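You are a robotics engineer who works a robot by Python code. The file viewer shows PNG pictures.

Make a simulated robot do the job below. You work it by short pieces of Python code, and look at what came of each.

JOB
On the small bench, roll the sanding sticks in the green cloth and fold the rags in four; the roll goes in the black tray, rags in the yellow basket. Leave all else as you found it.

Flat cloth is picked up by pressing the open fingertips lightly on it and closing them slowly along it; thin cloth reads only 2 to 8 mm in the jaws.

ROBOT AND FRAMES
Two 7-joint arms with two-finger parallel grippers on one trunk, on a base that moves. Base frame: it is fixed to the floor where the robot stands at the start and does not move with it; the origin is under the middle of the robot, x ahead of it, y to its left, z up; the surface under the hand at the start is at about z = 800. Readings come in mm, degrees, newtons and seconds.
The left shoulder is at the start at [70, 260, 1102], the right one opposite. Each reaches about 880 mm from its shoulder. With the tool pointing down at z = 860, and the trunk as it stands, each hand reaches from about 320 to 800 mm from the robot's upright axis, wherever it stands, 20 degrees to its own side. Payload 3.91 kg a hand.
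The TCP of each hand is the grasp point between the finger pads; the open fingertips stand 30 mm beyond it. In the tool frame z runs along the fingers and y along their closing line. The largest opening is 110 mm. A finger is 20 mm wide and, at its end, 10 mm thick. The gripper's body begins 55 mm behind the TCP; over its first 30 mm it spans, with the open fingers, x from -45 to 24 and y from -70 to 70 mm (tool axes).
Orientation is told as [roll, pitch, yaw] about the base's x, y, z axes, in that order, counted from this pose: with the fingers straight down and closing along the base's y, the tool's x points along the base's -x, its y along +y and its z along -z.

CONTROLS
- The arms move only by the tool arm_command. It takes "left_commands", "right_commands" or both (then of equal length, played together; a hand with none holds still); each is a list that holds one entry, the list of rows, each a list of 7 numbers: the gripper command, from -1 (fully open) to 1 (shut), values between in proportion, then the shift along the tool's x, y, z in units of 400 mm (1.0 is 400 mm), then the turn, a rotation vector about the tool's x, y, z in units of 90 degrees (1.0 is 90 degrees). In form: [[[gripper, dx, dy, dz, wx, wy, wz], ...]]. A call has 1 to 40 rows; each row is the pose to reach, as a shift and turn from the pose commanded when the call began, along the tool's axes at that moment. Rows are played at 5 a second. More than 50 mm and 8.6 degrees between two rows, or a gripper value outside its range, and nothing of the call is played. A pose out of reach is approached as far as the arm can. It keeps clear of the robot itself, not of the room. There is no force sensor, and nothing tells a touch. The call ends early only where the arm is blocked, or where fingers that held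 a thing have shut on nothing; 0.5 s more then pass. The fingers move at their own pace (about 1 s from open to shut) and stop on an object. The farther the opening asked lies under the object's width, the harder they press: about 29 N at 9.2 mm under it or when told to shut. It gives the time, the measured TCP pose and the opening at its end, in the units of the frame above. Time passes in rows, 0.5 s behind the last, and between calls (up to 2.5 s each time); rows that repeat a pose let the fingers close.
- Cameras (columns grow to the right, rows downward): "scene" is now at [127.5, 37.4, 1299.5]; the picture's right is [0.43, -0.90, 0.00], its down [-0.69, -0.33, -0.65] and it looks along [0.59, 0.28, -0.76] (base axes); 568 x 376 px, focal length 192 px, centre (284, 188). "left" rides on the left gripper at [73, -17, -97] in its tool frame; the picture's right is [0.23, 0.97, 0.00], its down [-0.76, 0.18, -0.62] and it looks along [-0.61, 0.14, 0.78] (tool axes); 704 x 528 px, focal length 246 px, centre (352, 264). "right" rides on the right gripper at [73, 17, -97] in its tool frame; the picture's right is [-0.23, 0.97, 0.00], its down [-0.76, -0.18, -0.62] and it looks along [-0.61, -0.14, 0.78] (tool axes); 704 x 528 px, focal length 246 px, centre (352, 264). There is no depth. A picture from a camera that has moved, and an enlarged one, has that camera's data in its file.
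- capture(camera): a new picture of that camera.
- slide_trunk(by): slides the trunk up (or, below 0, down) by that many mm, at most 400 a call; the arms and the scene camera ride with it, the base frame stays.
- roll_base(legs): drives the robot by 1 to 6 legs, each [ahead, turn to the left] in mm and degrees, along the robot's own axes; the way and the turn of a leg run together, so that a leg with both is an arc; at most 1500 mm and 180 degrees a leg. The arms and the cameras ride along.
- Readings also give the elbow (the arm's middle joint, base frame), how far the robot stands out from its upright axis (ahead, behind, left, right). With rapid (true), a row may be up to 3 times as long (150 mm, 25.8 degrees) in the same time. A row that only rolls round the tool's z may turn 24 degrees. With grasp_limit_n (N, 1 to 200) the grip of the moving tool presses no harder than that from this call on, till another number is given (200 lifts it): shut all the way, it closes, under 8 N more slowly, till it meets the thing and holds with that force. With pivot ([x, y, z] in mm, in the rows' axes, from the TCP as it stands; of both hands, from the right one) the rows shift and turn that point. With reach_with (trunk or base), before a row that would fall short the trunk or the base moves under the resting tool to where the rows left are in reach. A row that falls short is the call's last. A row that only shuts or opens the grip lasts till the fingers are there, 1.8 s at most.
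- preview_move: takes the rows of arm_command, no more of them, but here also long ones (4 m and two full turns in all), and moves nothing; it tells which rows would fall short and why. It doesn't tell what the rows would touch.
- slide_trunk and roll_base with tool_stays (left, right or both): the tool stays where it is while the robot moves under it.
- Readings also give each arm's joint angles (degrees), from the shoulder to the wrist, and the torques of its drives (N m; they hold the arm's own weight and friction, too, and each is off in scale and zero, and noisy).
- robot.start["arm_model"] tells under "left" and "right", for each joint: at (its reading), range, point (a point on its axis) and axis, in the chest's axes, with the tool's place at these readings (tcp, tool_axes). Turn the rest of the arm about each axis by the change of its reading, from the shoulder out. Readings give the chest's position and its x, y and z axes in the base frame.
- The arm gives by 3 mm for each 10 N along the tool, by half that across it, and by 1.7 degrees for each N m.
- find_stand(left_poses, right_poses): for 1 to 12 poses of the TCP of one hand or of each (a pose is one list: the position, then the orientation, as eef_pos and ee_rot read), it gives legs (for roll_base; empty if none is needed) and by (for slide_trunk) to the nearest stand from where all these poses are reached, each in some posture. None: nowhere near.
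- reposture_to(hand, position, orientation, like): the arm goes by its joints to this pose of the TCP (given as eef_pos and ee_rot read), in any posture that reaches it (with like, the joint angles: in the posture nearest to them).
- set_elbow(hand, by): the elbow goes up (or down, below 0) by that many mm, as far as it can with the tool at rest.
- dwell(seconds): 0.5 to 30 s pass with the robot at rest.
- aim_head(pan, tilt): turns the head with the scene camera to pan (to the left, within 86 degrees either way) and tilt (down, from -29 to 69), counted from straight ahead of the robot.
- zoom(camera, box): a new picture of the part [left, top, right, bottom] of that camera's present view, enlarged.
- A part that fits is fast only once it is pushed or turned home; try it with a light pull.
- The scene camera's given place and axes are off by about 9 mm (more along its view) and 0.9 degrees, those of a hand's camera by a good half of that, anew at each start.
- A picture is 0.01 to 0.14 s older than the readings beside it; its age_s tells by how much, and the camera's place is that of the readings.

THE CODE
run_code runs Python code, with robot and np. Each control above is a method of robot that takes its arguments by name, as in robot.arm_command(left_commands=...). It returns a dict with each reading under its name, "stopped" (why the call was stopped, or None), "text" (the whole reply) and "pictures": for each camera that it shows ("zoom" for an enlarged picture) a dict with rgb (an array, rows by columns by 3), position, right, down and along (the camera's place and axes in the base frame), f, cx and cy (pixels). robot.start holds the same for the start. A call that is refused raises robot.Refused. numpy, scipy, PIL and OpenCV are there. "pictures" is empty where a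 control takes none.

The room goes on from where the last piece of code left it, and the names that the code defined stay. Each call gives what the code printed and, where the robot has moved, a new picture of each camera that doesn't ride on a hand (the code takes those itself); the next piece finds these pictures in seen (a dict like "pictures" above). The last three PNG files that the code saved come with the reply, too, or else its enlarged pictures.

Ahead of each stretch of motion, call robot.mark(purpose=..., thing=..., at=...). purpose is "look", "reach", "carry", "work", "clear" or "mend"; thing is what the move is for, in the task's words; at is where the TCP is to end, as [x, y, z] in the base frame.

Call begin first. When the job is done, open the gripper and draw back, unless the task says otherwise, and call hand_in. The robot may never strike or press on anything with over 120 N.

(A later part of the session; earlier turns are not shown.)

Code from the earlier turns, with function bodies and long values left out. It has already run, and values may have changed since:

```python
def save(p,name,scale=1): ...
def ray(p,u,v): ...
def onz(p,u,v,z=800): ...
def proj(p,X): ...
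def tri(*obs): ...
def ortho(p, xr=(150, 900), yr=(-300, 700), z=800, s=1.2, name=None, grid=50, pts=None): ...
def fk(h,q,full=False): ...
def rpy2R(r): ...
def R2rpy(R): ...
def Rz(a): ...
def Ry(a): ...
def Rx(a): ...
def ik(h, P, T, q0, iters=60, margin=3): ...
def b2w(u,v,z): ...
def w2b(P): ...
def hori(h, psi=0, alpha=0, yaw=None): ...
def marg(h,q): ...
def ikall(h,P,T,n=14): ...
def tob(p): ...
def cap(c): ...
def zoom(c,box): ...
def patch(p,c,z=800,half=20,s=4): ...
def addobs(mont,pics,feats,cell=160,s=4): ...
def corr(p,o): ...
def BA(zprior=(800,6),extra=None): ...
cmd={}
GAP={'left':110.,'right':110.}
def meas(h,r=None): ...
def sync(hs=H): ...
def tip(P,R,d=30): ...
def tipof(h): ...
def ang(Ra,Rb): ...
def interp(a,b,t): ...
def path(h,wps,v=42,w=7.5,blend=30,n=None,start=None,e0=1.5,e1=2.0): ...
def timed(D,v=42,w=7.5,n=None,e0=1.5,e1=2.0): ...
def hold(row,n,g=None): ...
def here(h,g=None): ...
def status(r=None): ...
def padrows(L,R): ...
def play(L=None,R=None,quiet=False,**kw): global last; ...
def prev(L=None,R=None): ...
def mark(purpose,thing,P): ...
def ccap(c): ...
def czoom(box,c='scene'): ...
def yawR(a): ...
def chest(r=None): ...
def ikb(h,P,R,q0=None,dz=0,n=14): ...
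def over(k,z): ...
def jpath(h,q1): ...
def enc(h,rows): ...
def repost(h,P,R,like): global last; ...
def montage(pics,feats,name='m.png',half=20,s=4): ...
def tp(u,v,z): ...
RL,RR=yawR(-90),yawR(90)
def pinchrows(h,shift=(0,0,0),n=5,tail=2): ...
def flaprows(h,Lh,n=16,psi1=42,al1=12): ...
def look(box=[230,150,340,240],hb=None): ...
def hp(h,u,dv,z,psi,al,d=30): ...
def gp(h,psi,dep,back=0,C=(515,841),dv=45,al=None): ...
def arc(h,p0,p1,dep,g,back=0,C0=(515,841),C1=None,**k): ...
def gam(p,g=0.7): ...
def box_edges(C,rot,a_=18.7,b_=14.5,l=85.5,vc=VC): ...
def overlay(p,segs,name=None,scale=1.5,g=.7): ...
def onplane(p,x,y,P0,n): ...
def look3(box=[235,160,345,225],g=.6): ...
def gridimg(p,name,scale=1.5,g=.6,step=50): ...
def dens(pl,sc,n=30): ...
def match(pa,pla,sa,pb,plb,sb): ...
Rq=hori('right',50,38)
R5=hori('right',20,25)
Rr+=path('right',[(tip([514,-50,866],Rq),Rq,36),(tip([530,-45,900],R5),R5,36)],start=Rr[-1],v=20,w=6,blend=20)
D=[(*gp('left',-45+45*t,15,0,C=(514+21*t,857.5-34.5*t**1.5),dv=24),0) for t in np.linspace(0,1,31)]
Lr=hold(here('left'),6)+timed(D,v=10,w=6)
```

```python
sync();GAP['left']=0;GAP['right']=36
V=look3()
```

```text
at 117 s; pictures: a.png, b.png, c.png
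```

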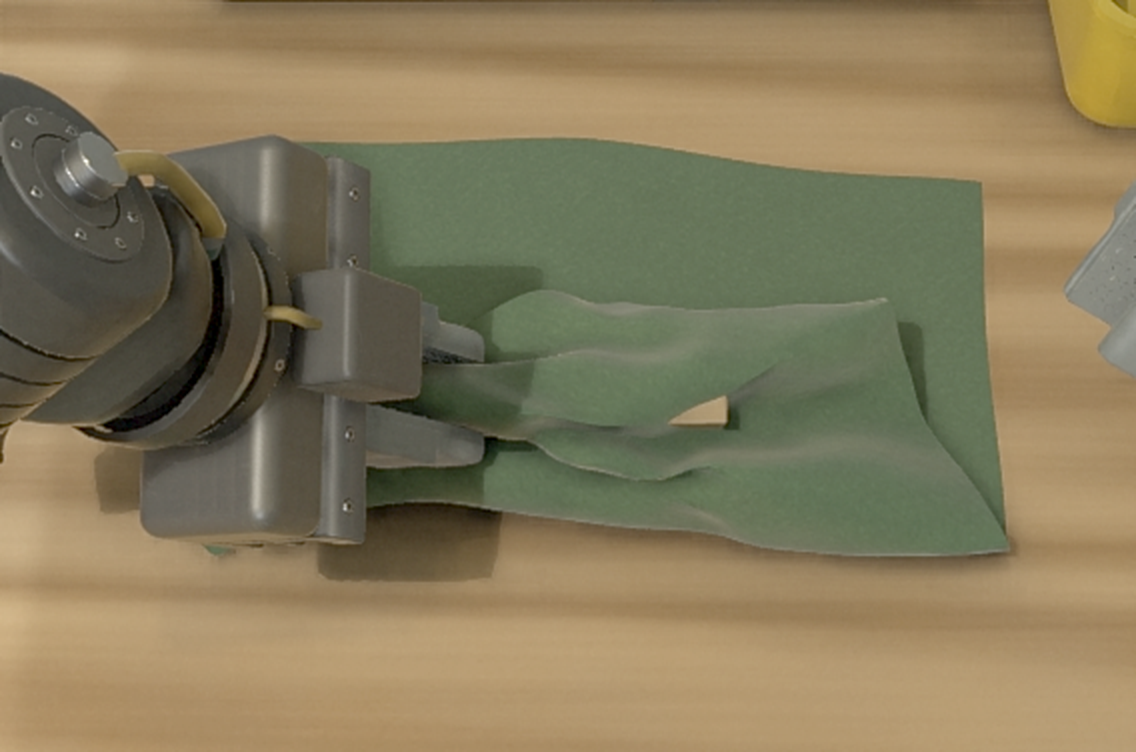

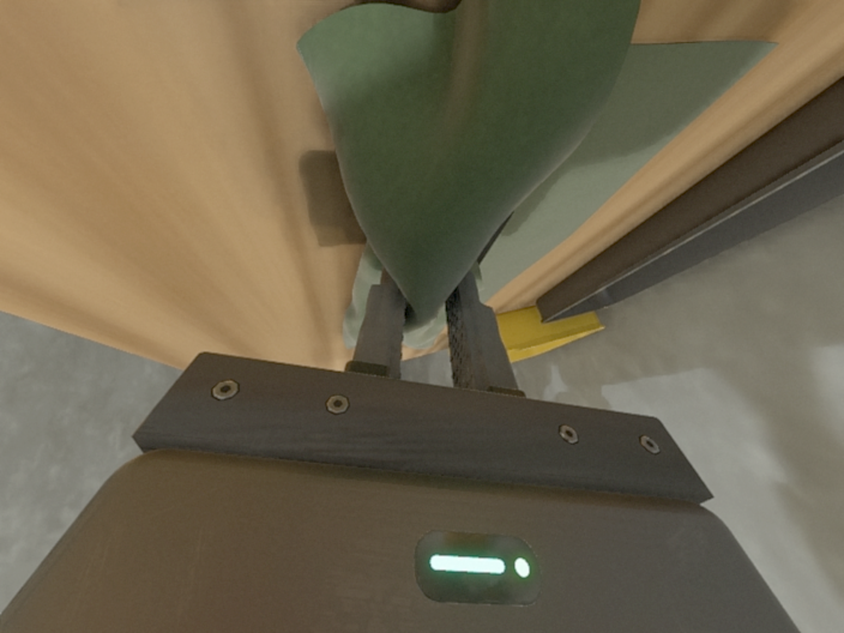

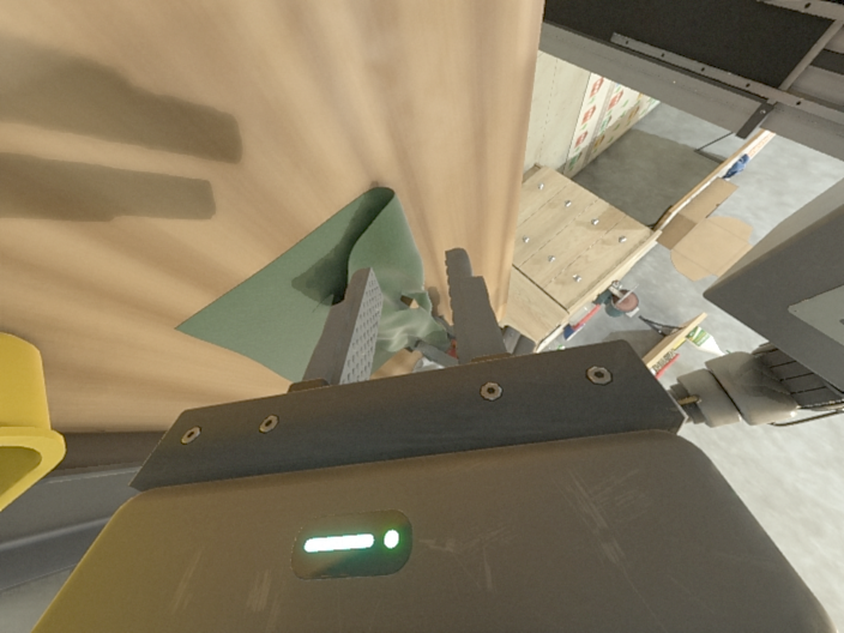

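```python
P,R=cmd['left'];R5=hori('left',0,20)
Lr=path('left',[(P+[0,0,-10],R,0)],n=3);Lr+=hold(Lr[-1],2,45)
Lr+=path('left',[(P+[-15,30,45],R,45),(tip([535,275,900],R5),R5,45)],start=Lr[-1],v=28,blend=25)
mark('clear','green cloth',Lr[-1][0])
play(Lr);V=look3([225,160,345,230])
```

```text
NOTE ["left joints allow a turn about the tool's z of: [250.0, -100.0]"]
left tip [535.  276.3 899.2] dev [-0.1  1.4 -0.8] 0.3 gap 44.6 q [86, 36, -88, 110, -71, 2, 73] elb [ 435.  591. 1178.]
right tip [522.6 -47.5 885.6] dev [-0.1  0.1  0.2] 0.0 gap 35.8 q [90, 36, -106, 87, -64, 42, 65] elb [ 451. -323. 1191.]
t 121.3 stopped None chest z 1201.3
at 121 s; pictures: scene, a.png, b.png, c.png
```

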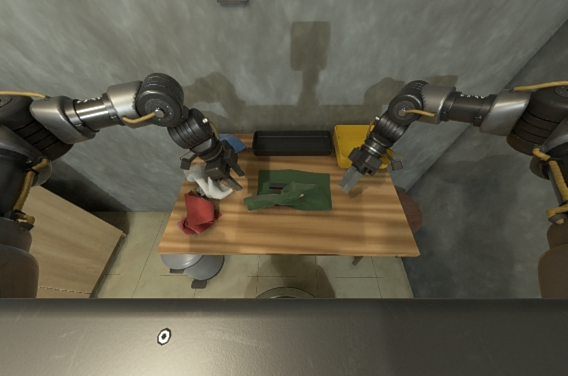

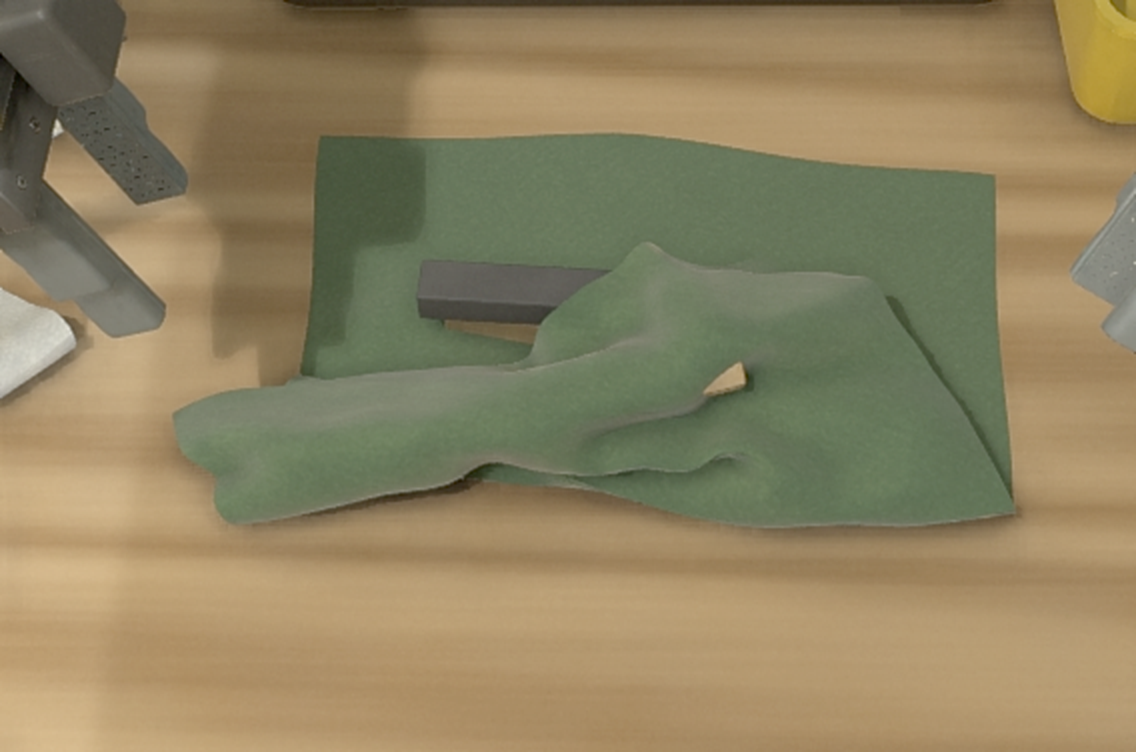

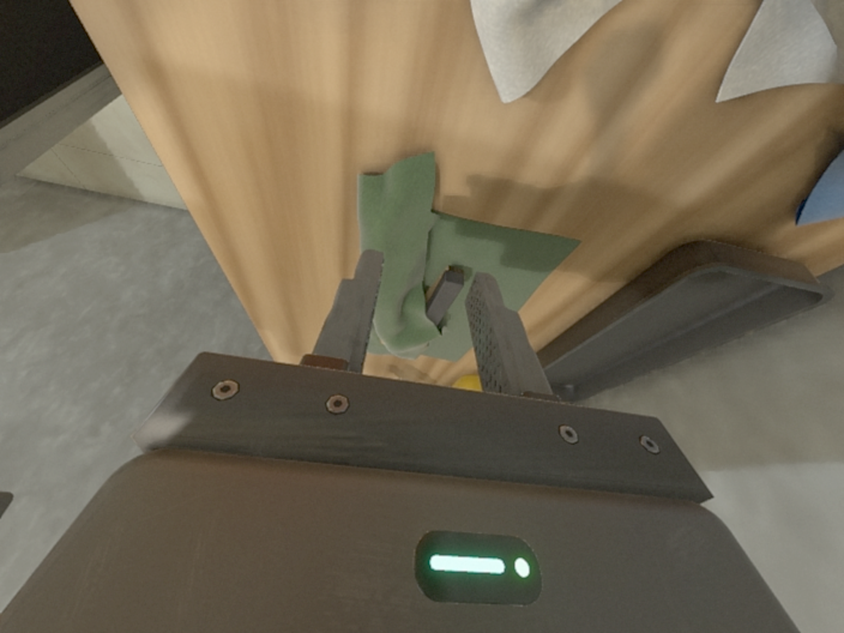

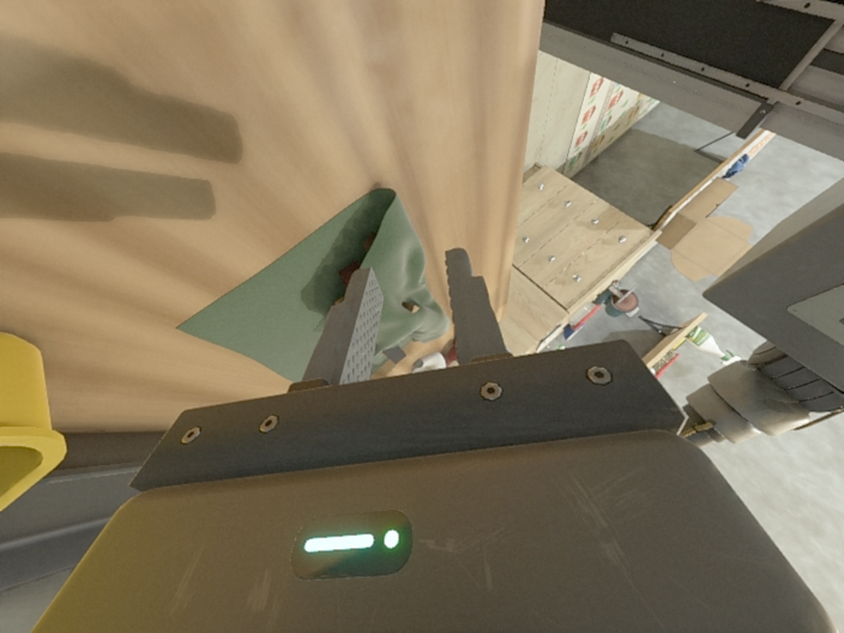

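```python
a=czoom([238,175,293,220]);gridimg(a,'a.png',2,.6)
lz=czoom([270,110,430,300],'left');gridimg(lz,'b.png',1.8,.6)
a2=czoom([275,170,340,215]);gridimg(a2,'c.png',2,.6)
```

```text
at 121 s; pictures: a.png, b.png, c.png
```

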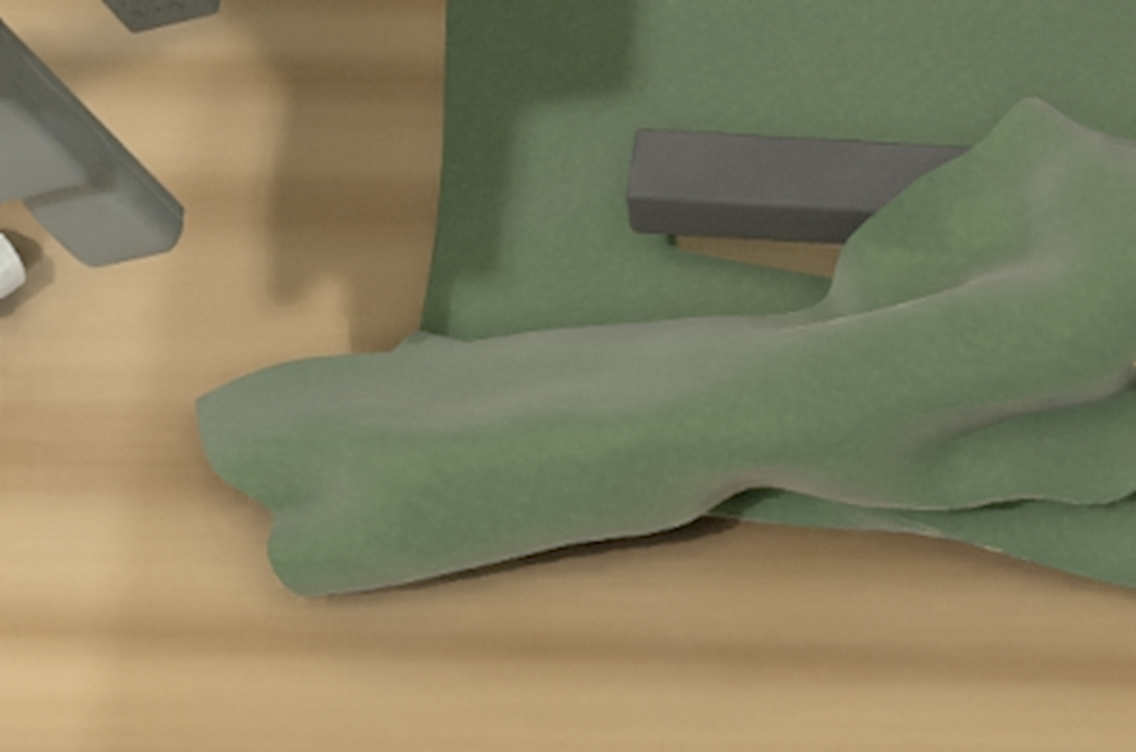

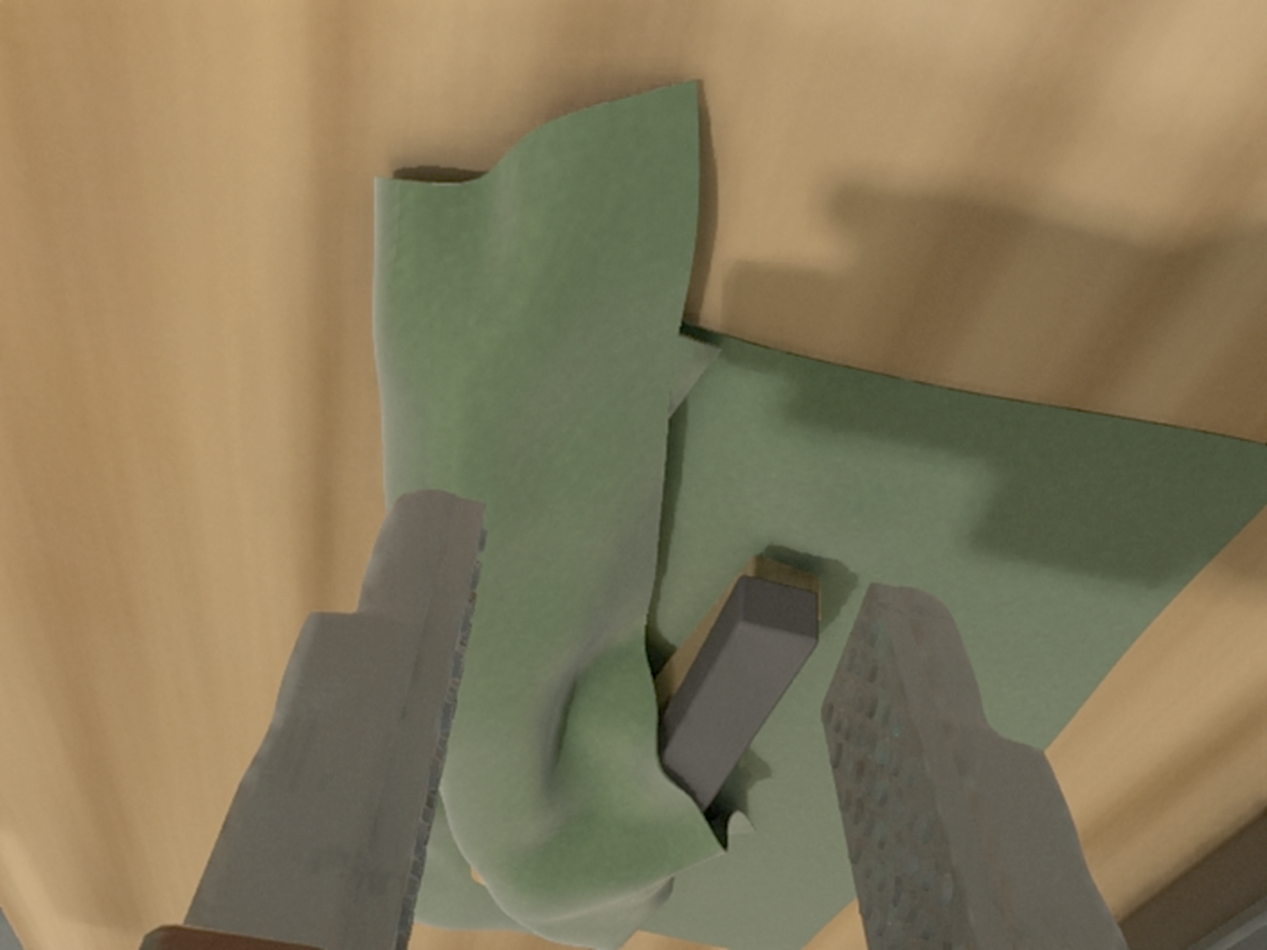

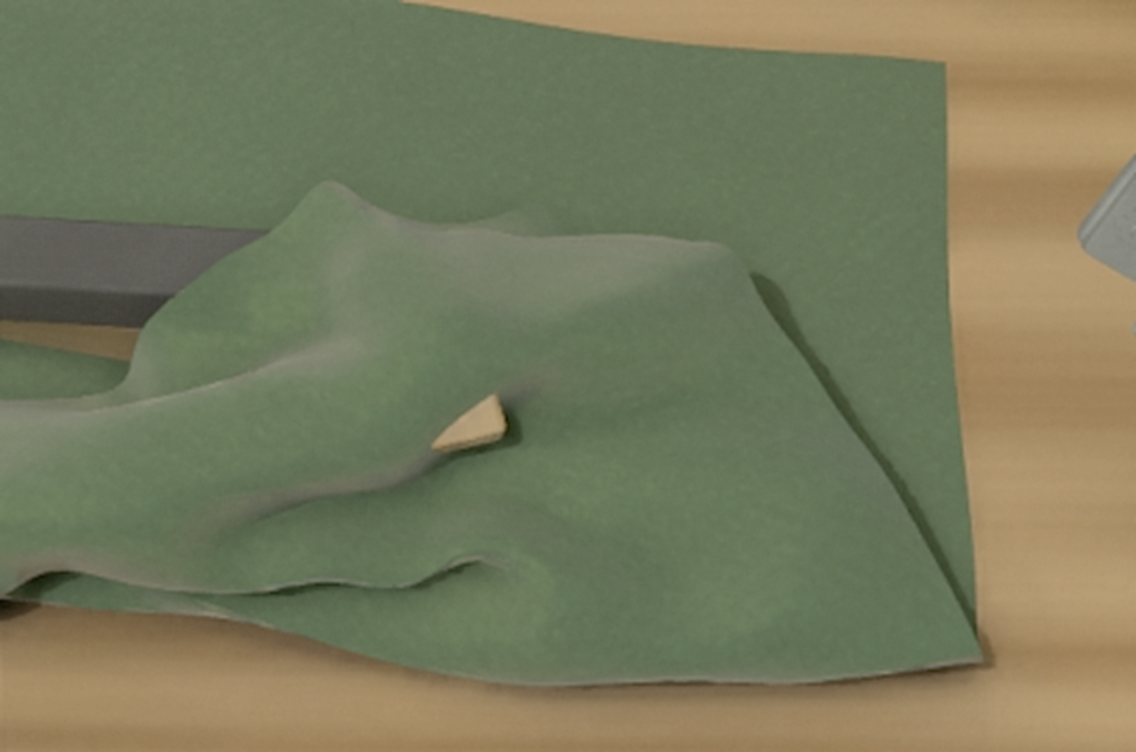

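```python
print('L corner',tri((a,196/2,402/2),(lz,697/1.8,81/1.8)))
match(a,[(205,445),(235,483),(271,510),(270,550),(305,597)],2,lz,[(697,81),(620,100),(545,123),(486,174),(440,183),(375,178)],1.8)
match(a,[(280,363),(390,350),(830,300),(850,235),(960,152),(1030,98)],2,lz,[(697,81),(697,230),(680,330),(668,420),(660,560),(646,630),(660,760),(723,852)],1.8)
print('small tip',tri((a,418/2,333/2),(lz,722/1.8,347/1.8)))
print('black end',tri((a,638/2,130/2),(lz,818/1.8,640/1.8)),tri((a,628/2,196/2),(lz,741/1.8,623/1.8)))
print('poke',tri((a2,505/2,430/2),(lz,474/1.8,878/1.8)))
rz=czoom([240,140,400,320],'right');gridimg(rz,'c.png',1.8,.55)
ortho(czoom([225,160,345,230]),xr=(440,700),yr=(-70,340),z=802,s=3,grid=20,name='a.png')
```

```text
L corner (array([531.2326705 , 286.51824835, 802.42540315]), [np.float64(0.1), np.float64(0.1)])
(np.float64(205.0), np.float64(445.0)) [517.2 281.7 807.8] 0.0 (600, 106)
(np.float64(235.0), np.float64(483.0)) [510.3 275.1 804. ] 0.1 (552, 121)
(np.float64(271.0), np.float64(510.0)) [509.2 268.9 794.5] 0.1 (548, 122)
(np.float64(270.0), np.float64(550.0)) [490.2 263.9 811.5] 0.0 (416, 181)
(np.float64(305.0), np.float64(597.0)) [483.9 257.2 803.1] 0.1 (386, 179)
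(np.float64(280.0), np.float64(363.0)) [536.6 267.9 809.7] 0.2 (697, 220)
(np.float64(390.0), np.float64(350.0)) [539.2 244.3 811.3] 0.1 (678, 342)
(np.float64(830.0), np.float64(300.0)) [554.4 150.3 809.9] 0.3 (648, 652)
(np.float64(850.0), np.float64(235.0)) [558.8 145.8 828.3] 0.0 (656, 725)
(np.float64(960.0), np.float64(152.0)) [574.8 122.5 836.3] 0.5 (694, 809)
(np.float64(1030.0), np.float64(98.0)) [587.1 107.6 839.2] 0.7 (723, 852)
small tip (array([548.28543124, 240.01364749, 804.28961597]), [np.float64(0.1), np.float64(0.1)])
black end (array([584.12256724, 192.40076209, 830.66358741]), [np.float64(0.1), np.float64(0.1)]) (array([566.53704718, 193.42802912, 830.96294549]), [np.float64(0.0), np.float64(0.0)])
poke (array([523.25735899,  72.25895535, 841.39918975]), [np.float64(0.1), np.float64(0.1)])
at 121 s; pictures: c.png, a.png
```

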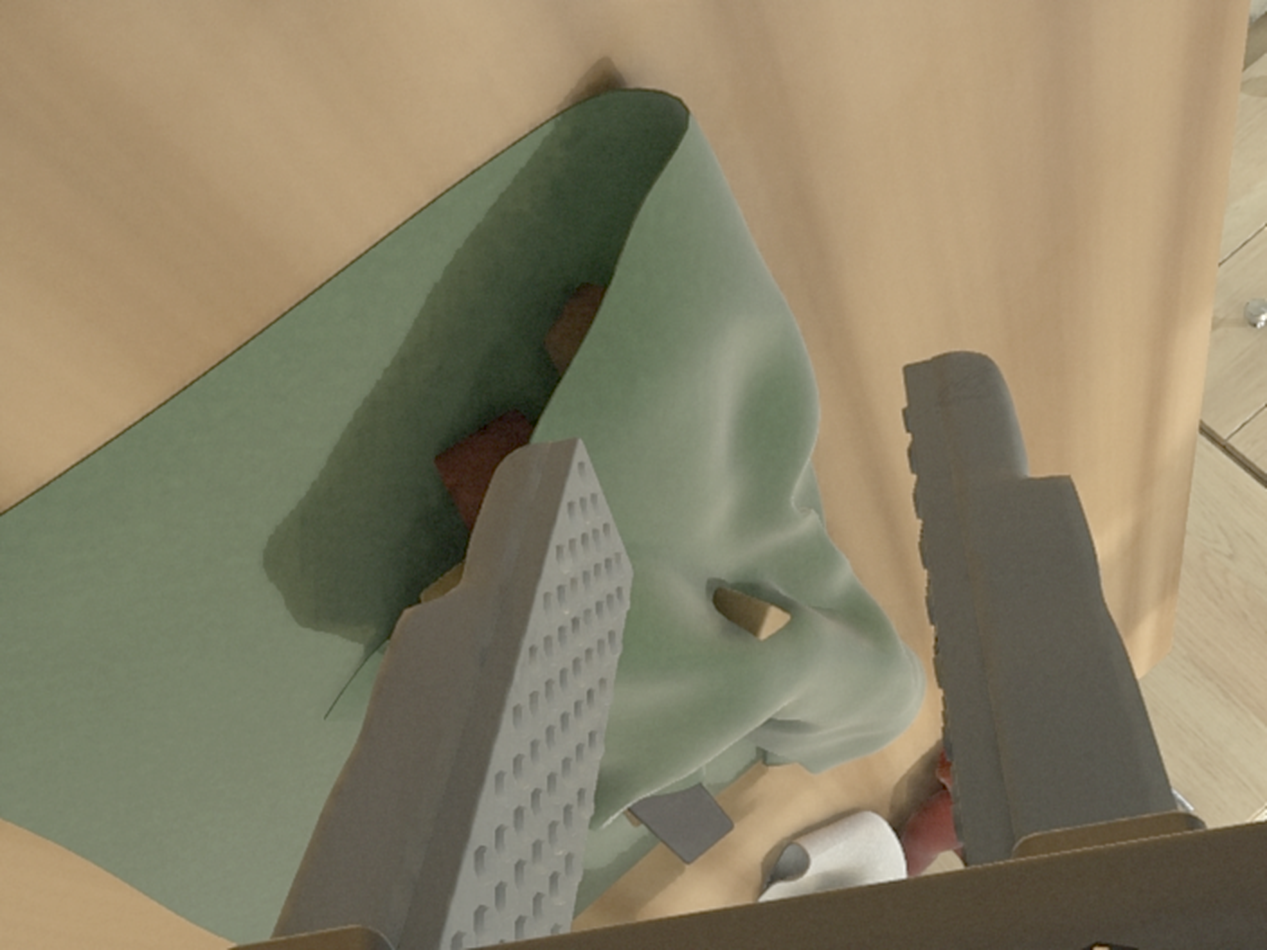

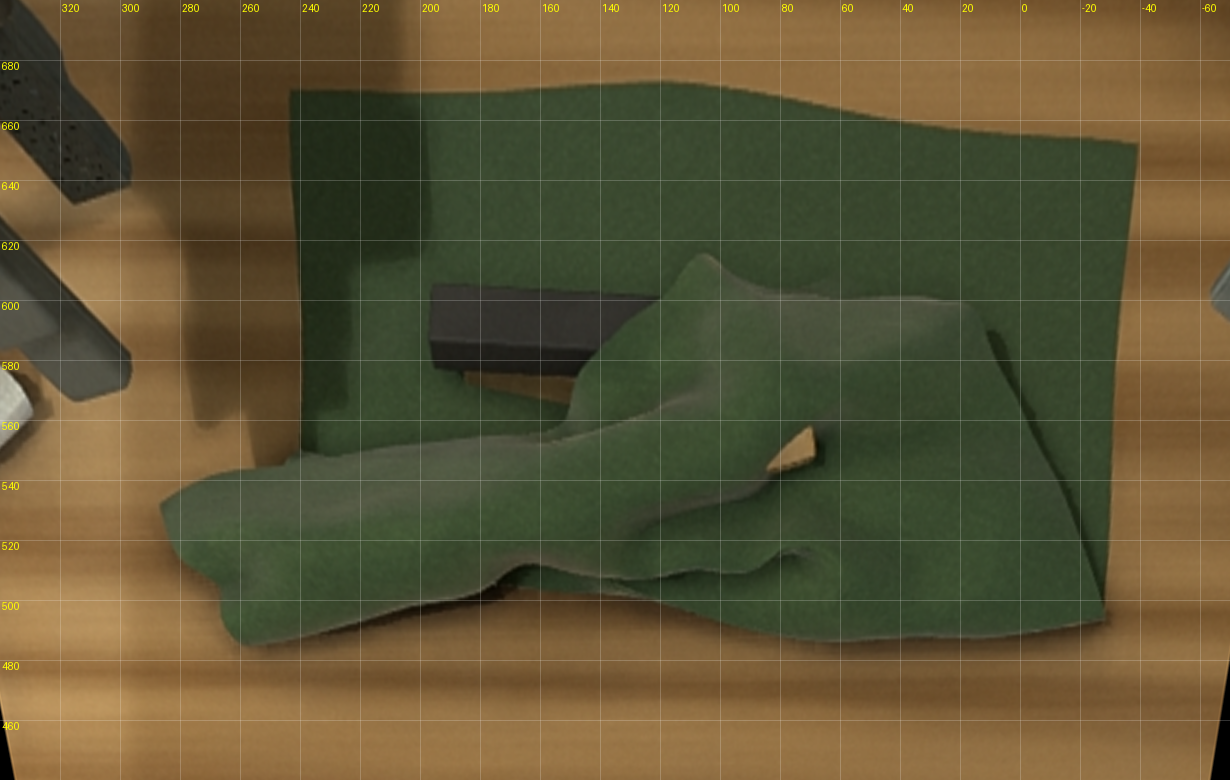

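```python
match(a2,[(980,655),(940,575),(885,470),(815,365),(750,270),(725,247)],2,rz,[(660,92),(690,110),(680,148),(640,210),(600,310),(535,435),(480,520),(430,590),(385,645),(325,718)],1.8)
print('corner',onz(rz,325/1.8,718/1.8,803),onz(rz,385/1.8,645/1.8,812),tri((a2,520/2,210/2),(rz,325/1.8,718/1.8)))
print('red end',onz(rz,436/1.8,460/1.8,816),onz(rz,510/1.8,412/1.8,816),'brown',onz(rz,548/1.8,340/1.8,816),'tan',onz(rz,422/1.8,595/1.8,816))
```

```text
(np.float64(980.0), np.float64(655.0)) [487.5 -24.7 814.7] 0.1 (690, 110)
(np.float64(940.0), np.float64(575.0)) [503.9 -17.8 818.4] 0.2 (637, 217)
(np.float64(885.0), np.float64(470.0)) [525.7  -7.8 824.1] 0.2 (574, 360)
(np.float64(815.0), np.float64(365.0)) [550.4   4.5 825.9] 0.1 (495, 497)
(np.float64(750.0), np.float64(270.0)) [575.4  16.1 825.1] 0.1 (410, 614)
(np.float64(725.0), np.float64(247.0)) [582.5  20.6 823.4] 0.2 (388, 641)
corner [609.52769596  56.09068891 803.        ] [586.57403321  36.93616871 812.        ] (array([610.90125974,  62.10983291, 798.51464402]), [np.float64(0.5), np.float64(0.5)])
red end [ 5.53892637e+02 -3.47149794e-01  8.16000000e+02] [539.03766336   2.08871251 816.        ] brown [526.53974447  -5.93705229 816.        ] tan [573.45047571  26.52271163 816.        ]
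at 121 s; pictures: none, as the robot has not moved
```

```python
RF=yawR(180)
Rr=path('right',[(tp(596,55,875),RF,72),(tp(601,60,860),RF,None),(tp(601,60,804),RF,None)],blend=20,v=30,w=8,e1=3)
Lr=path('left',[(tp(525,274,850),RL,46),(tp(525,274,801),RL,None)],blend=20,v=25,e1=3,n=len(Rr)-3)
mark('mend','green cloth',Rr[-1][0])
prev(Lr,Rr);play(Lr,Rr,grasp_limit_n=200);V=look3([225,160,345,230])
```

```text
18 rows: every row is in reach
NOTE ["left joints allow a turn about the tool's z of: [260.0, -90.0]", "right joints allow a turn about the tool's z of: [190.0, -170.0]"]
left tip [524.9 275.6 800.4] dev [-0.1  1.5 -0.6] 0.1 gap 44.6 q [91, 18, -114, 103, -66, -5, 83] elb [ 483.  484. 1193.]
right tip [602.3  60.3 805. ] dev [1.2 0.5 1. ] 0.4 gap 71.8 q [97, 2, -127, 82, -54, 12, -8] elb [ 502. -114. 1228.]
t 125.9 stopped None chest z 1202.5
at 126 s; pictures: scene, a.png, b.png, c.png
```

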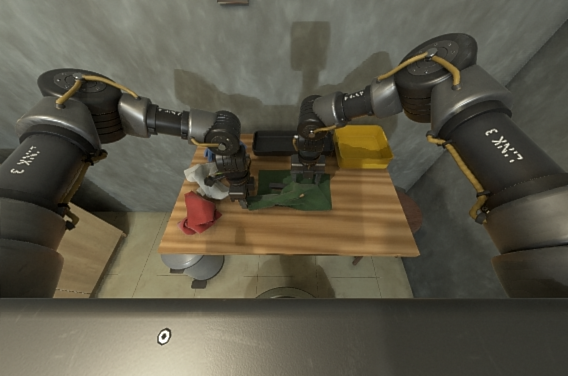

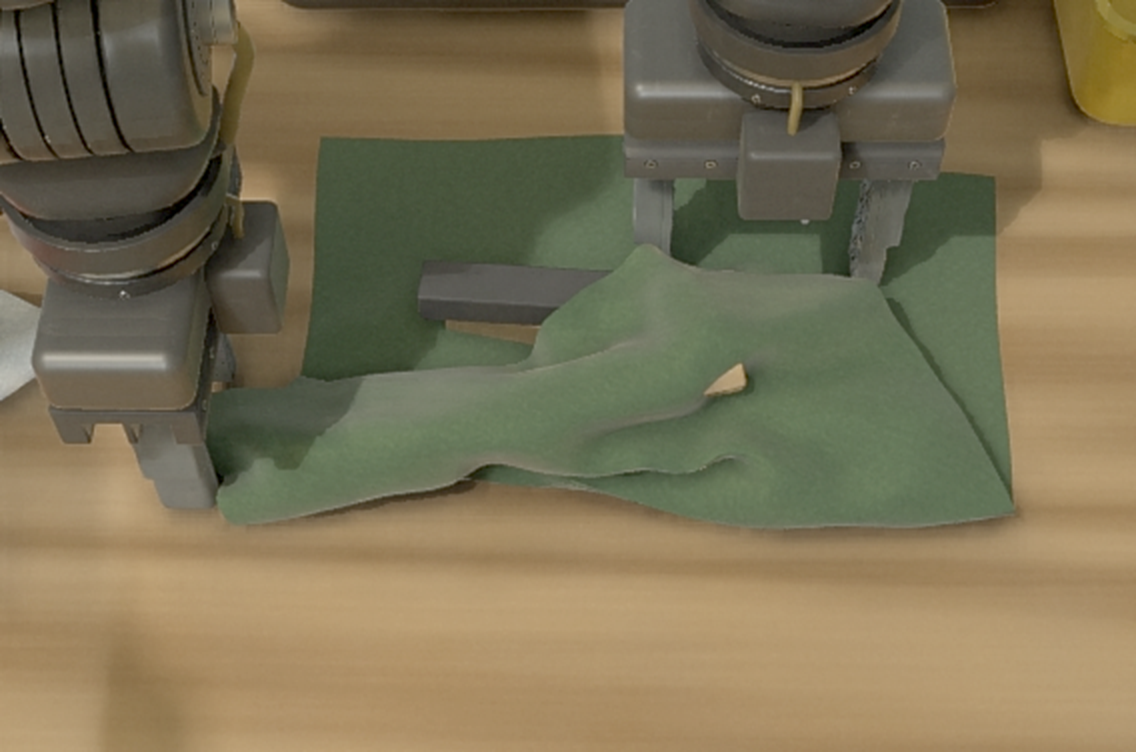

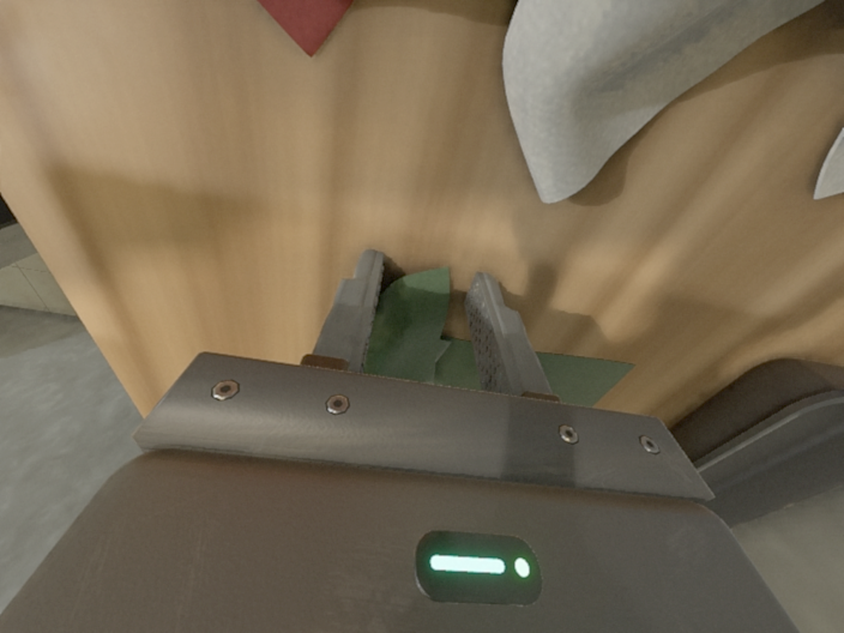

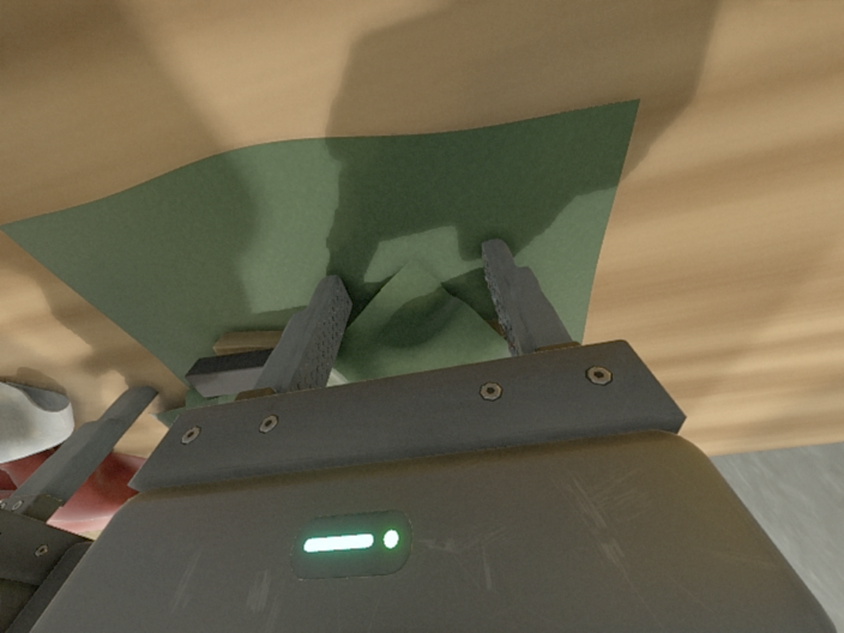

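```python
Rr=[(tp(597,60,803.2),RF,g) for g in (64,54,44,34,24,14,0,0,0)]
Lr=[(tp(525,272,800.6),RL,g) for g in (46,40,33,26,19,12,0,0,0)]
play(Lr,Rr);V=look3([225,160,345,230])
```

```text
NOTE ["left joints allow a turn about the tool's z of: [260.0, -90.0]", "right joints allow a turn about the tool's z of: [190.0, -170.0]"]
left tip [524.9 272.4 800.4] dev [-0.1  0.3 -0.2] 0.1 gap 2.6 q [90, 17, -114, 103, -66, -5, 83] elb [ 483.  480. 1193.]
right tip [598.2  60.5 803.7] dev [1.  0.4 0.5] 0.4 gap 0.0 q [97, 3, -127, 83, -54, 10, -7] elb [ 502. -118. 1227.]
t 133.6 stopped None chest z 1202.5
at 135 s; pictures: scene, a.png, b.png, c.png
```

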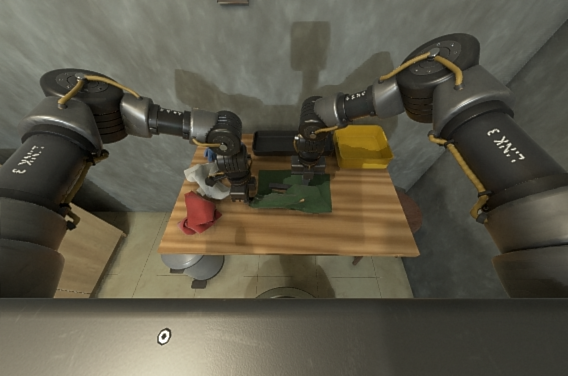

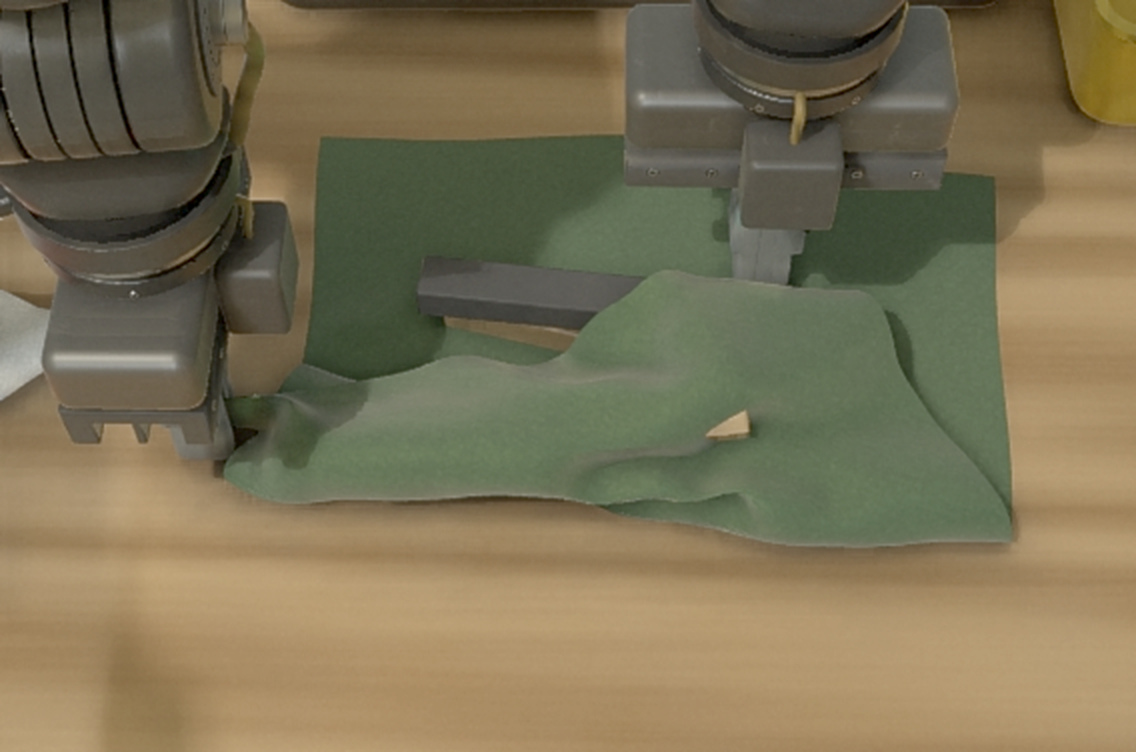

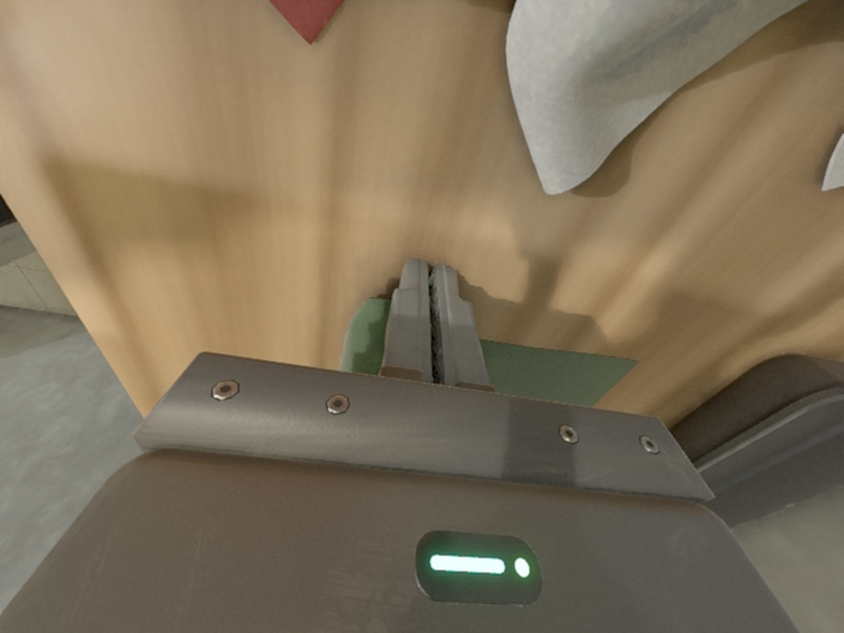

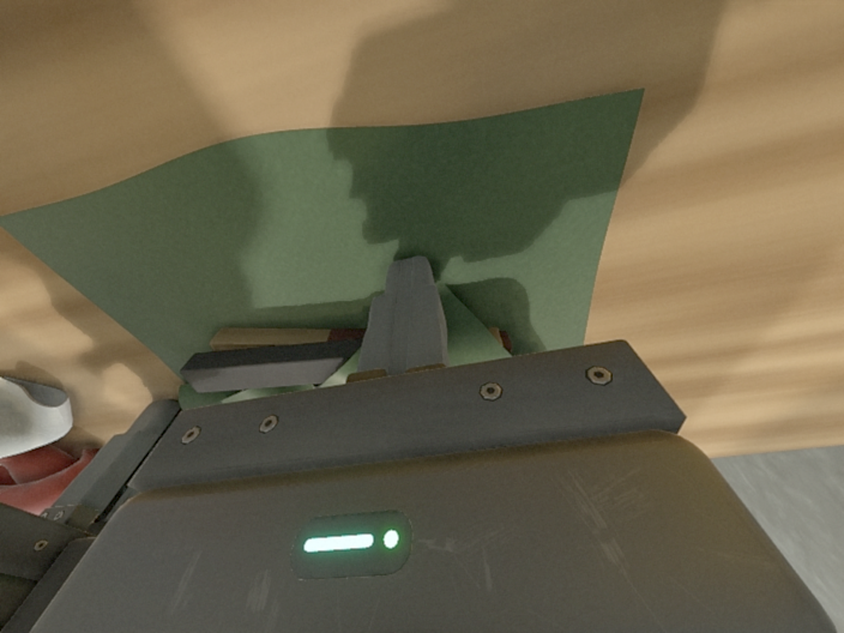

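```python
Rr=path('right',[(tp(603,58,860),RF,None),(tp(560,-20,905),yawR(135),44)],blend=25,v=30)
R7=hori('left',10,10)
Lr=hold(here('left'),2)+path('left',[(tp(515,265,900),RL,None),(tip([440,250,960],R7),R7,None),(tip([370,252,890],R7),R7,None)],blend=45,v=24)
mark('mend','green cloth',Lr[-1][0])
prev(Lr,Rr);play(Lr,Rr);V=look3([225,160,345,260])
```

```text
16 rows: every row is in reach
NOTE ["left joints allow a turn about the tool's z of: [280.0, -60.0]", "right joints allow a turn about the tool's z of: [130.0, -220.0]"]
left tip [369.9 253.6 888.6] dev [-0.   1.5 -1.4] 0.2 gap 2.6 q [98, 25, -107, 136, -63, 1, 109] elb [ 468.  526. 1239.]
right tip [560.9 -19.1 905.5] dev [1.  0.9 0.5] 0.2 gap 43.8 q [106, 19, -117, 104, -66, 10, 40] elb [ 481. -225. 1291.]
t 138.3 stopped None chest z 1201.1
at 138 s; pictures: scene, a.png, b.png, c.png
```

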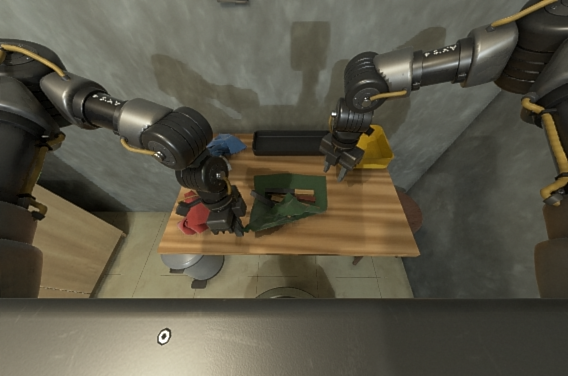

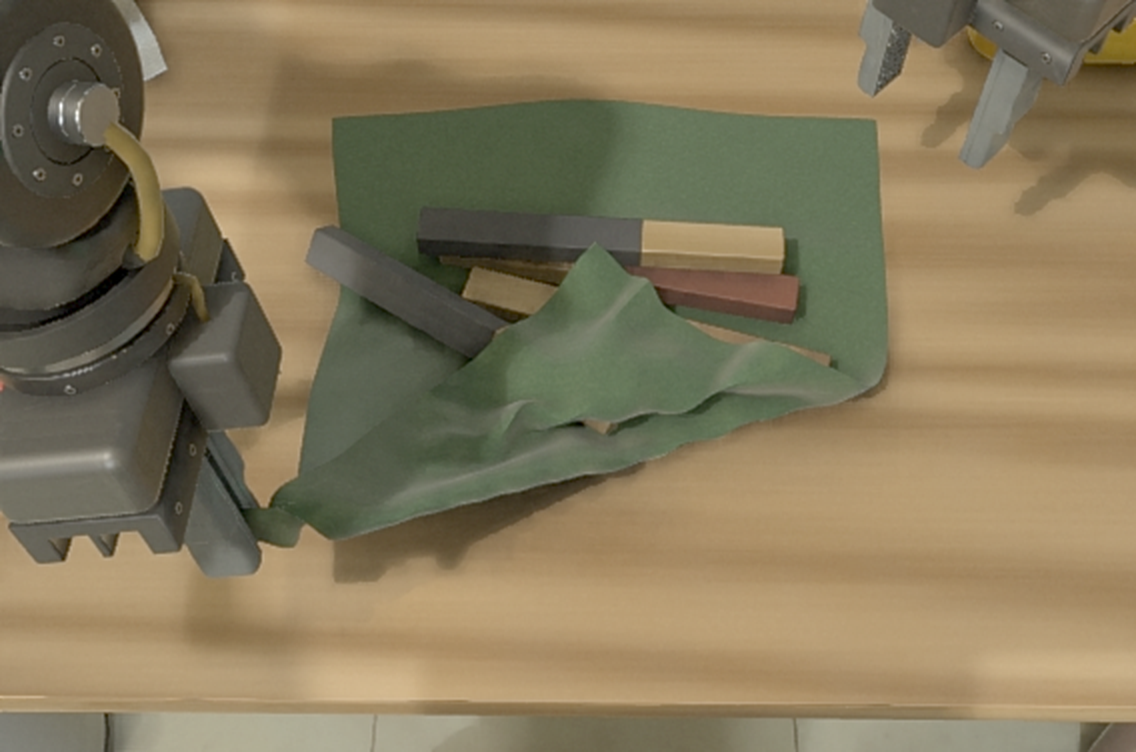

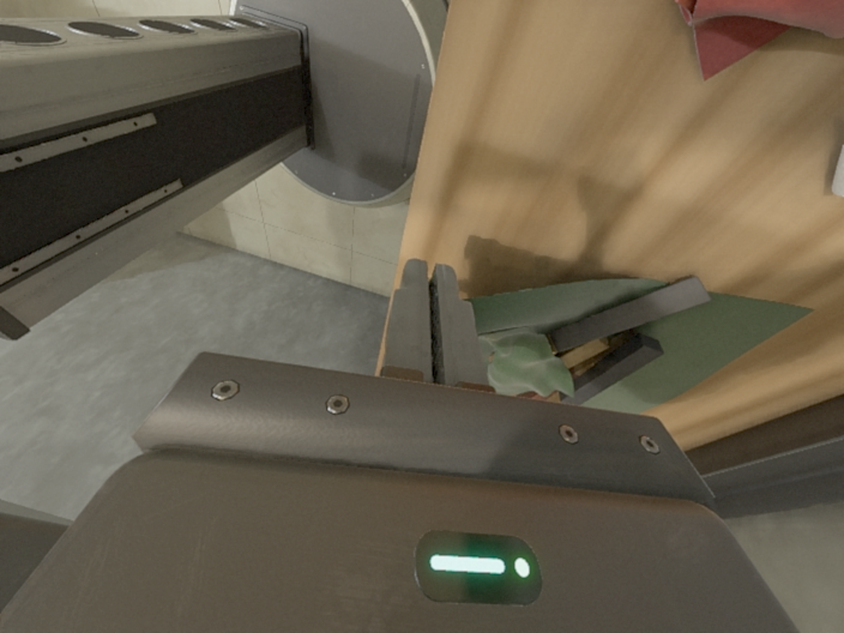

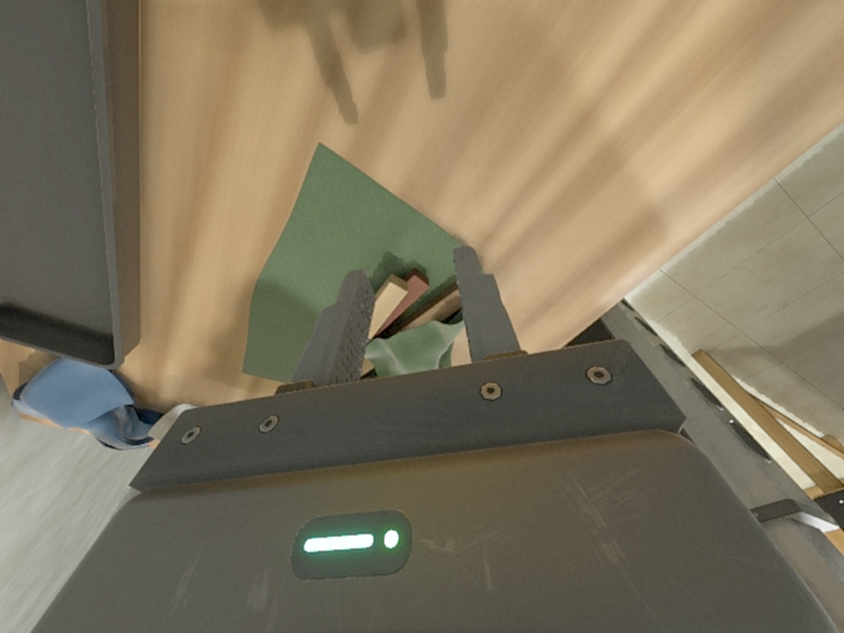

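```python
a=czoom([240,175,335,238]);gridimg(a,'a.png',2.2,.6)
lz=czoom([370,200,640,380],'left');gridimg(lz,'b.png',1.8,.6)
rz=czoom([260,190,420,330],'right');gridimg(rz,'c.png',1.5,.6)
```

```text
at 138 s; pictures: a.png, b.png, c.png
```

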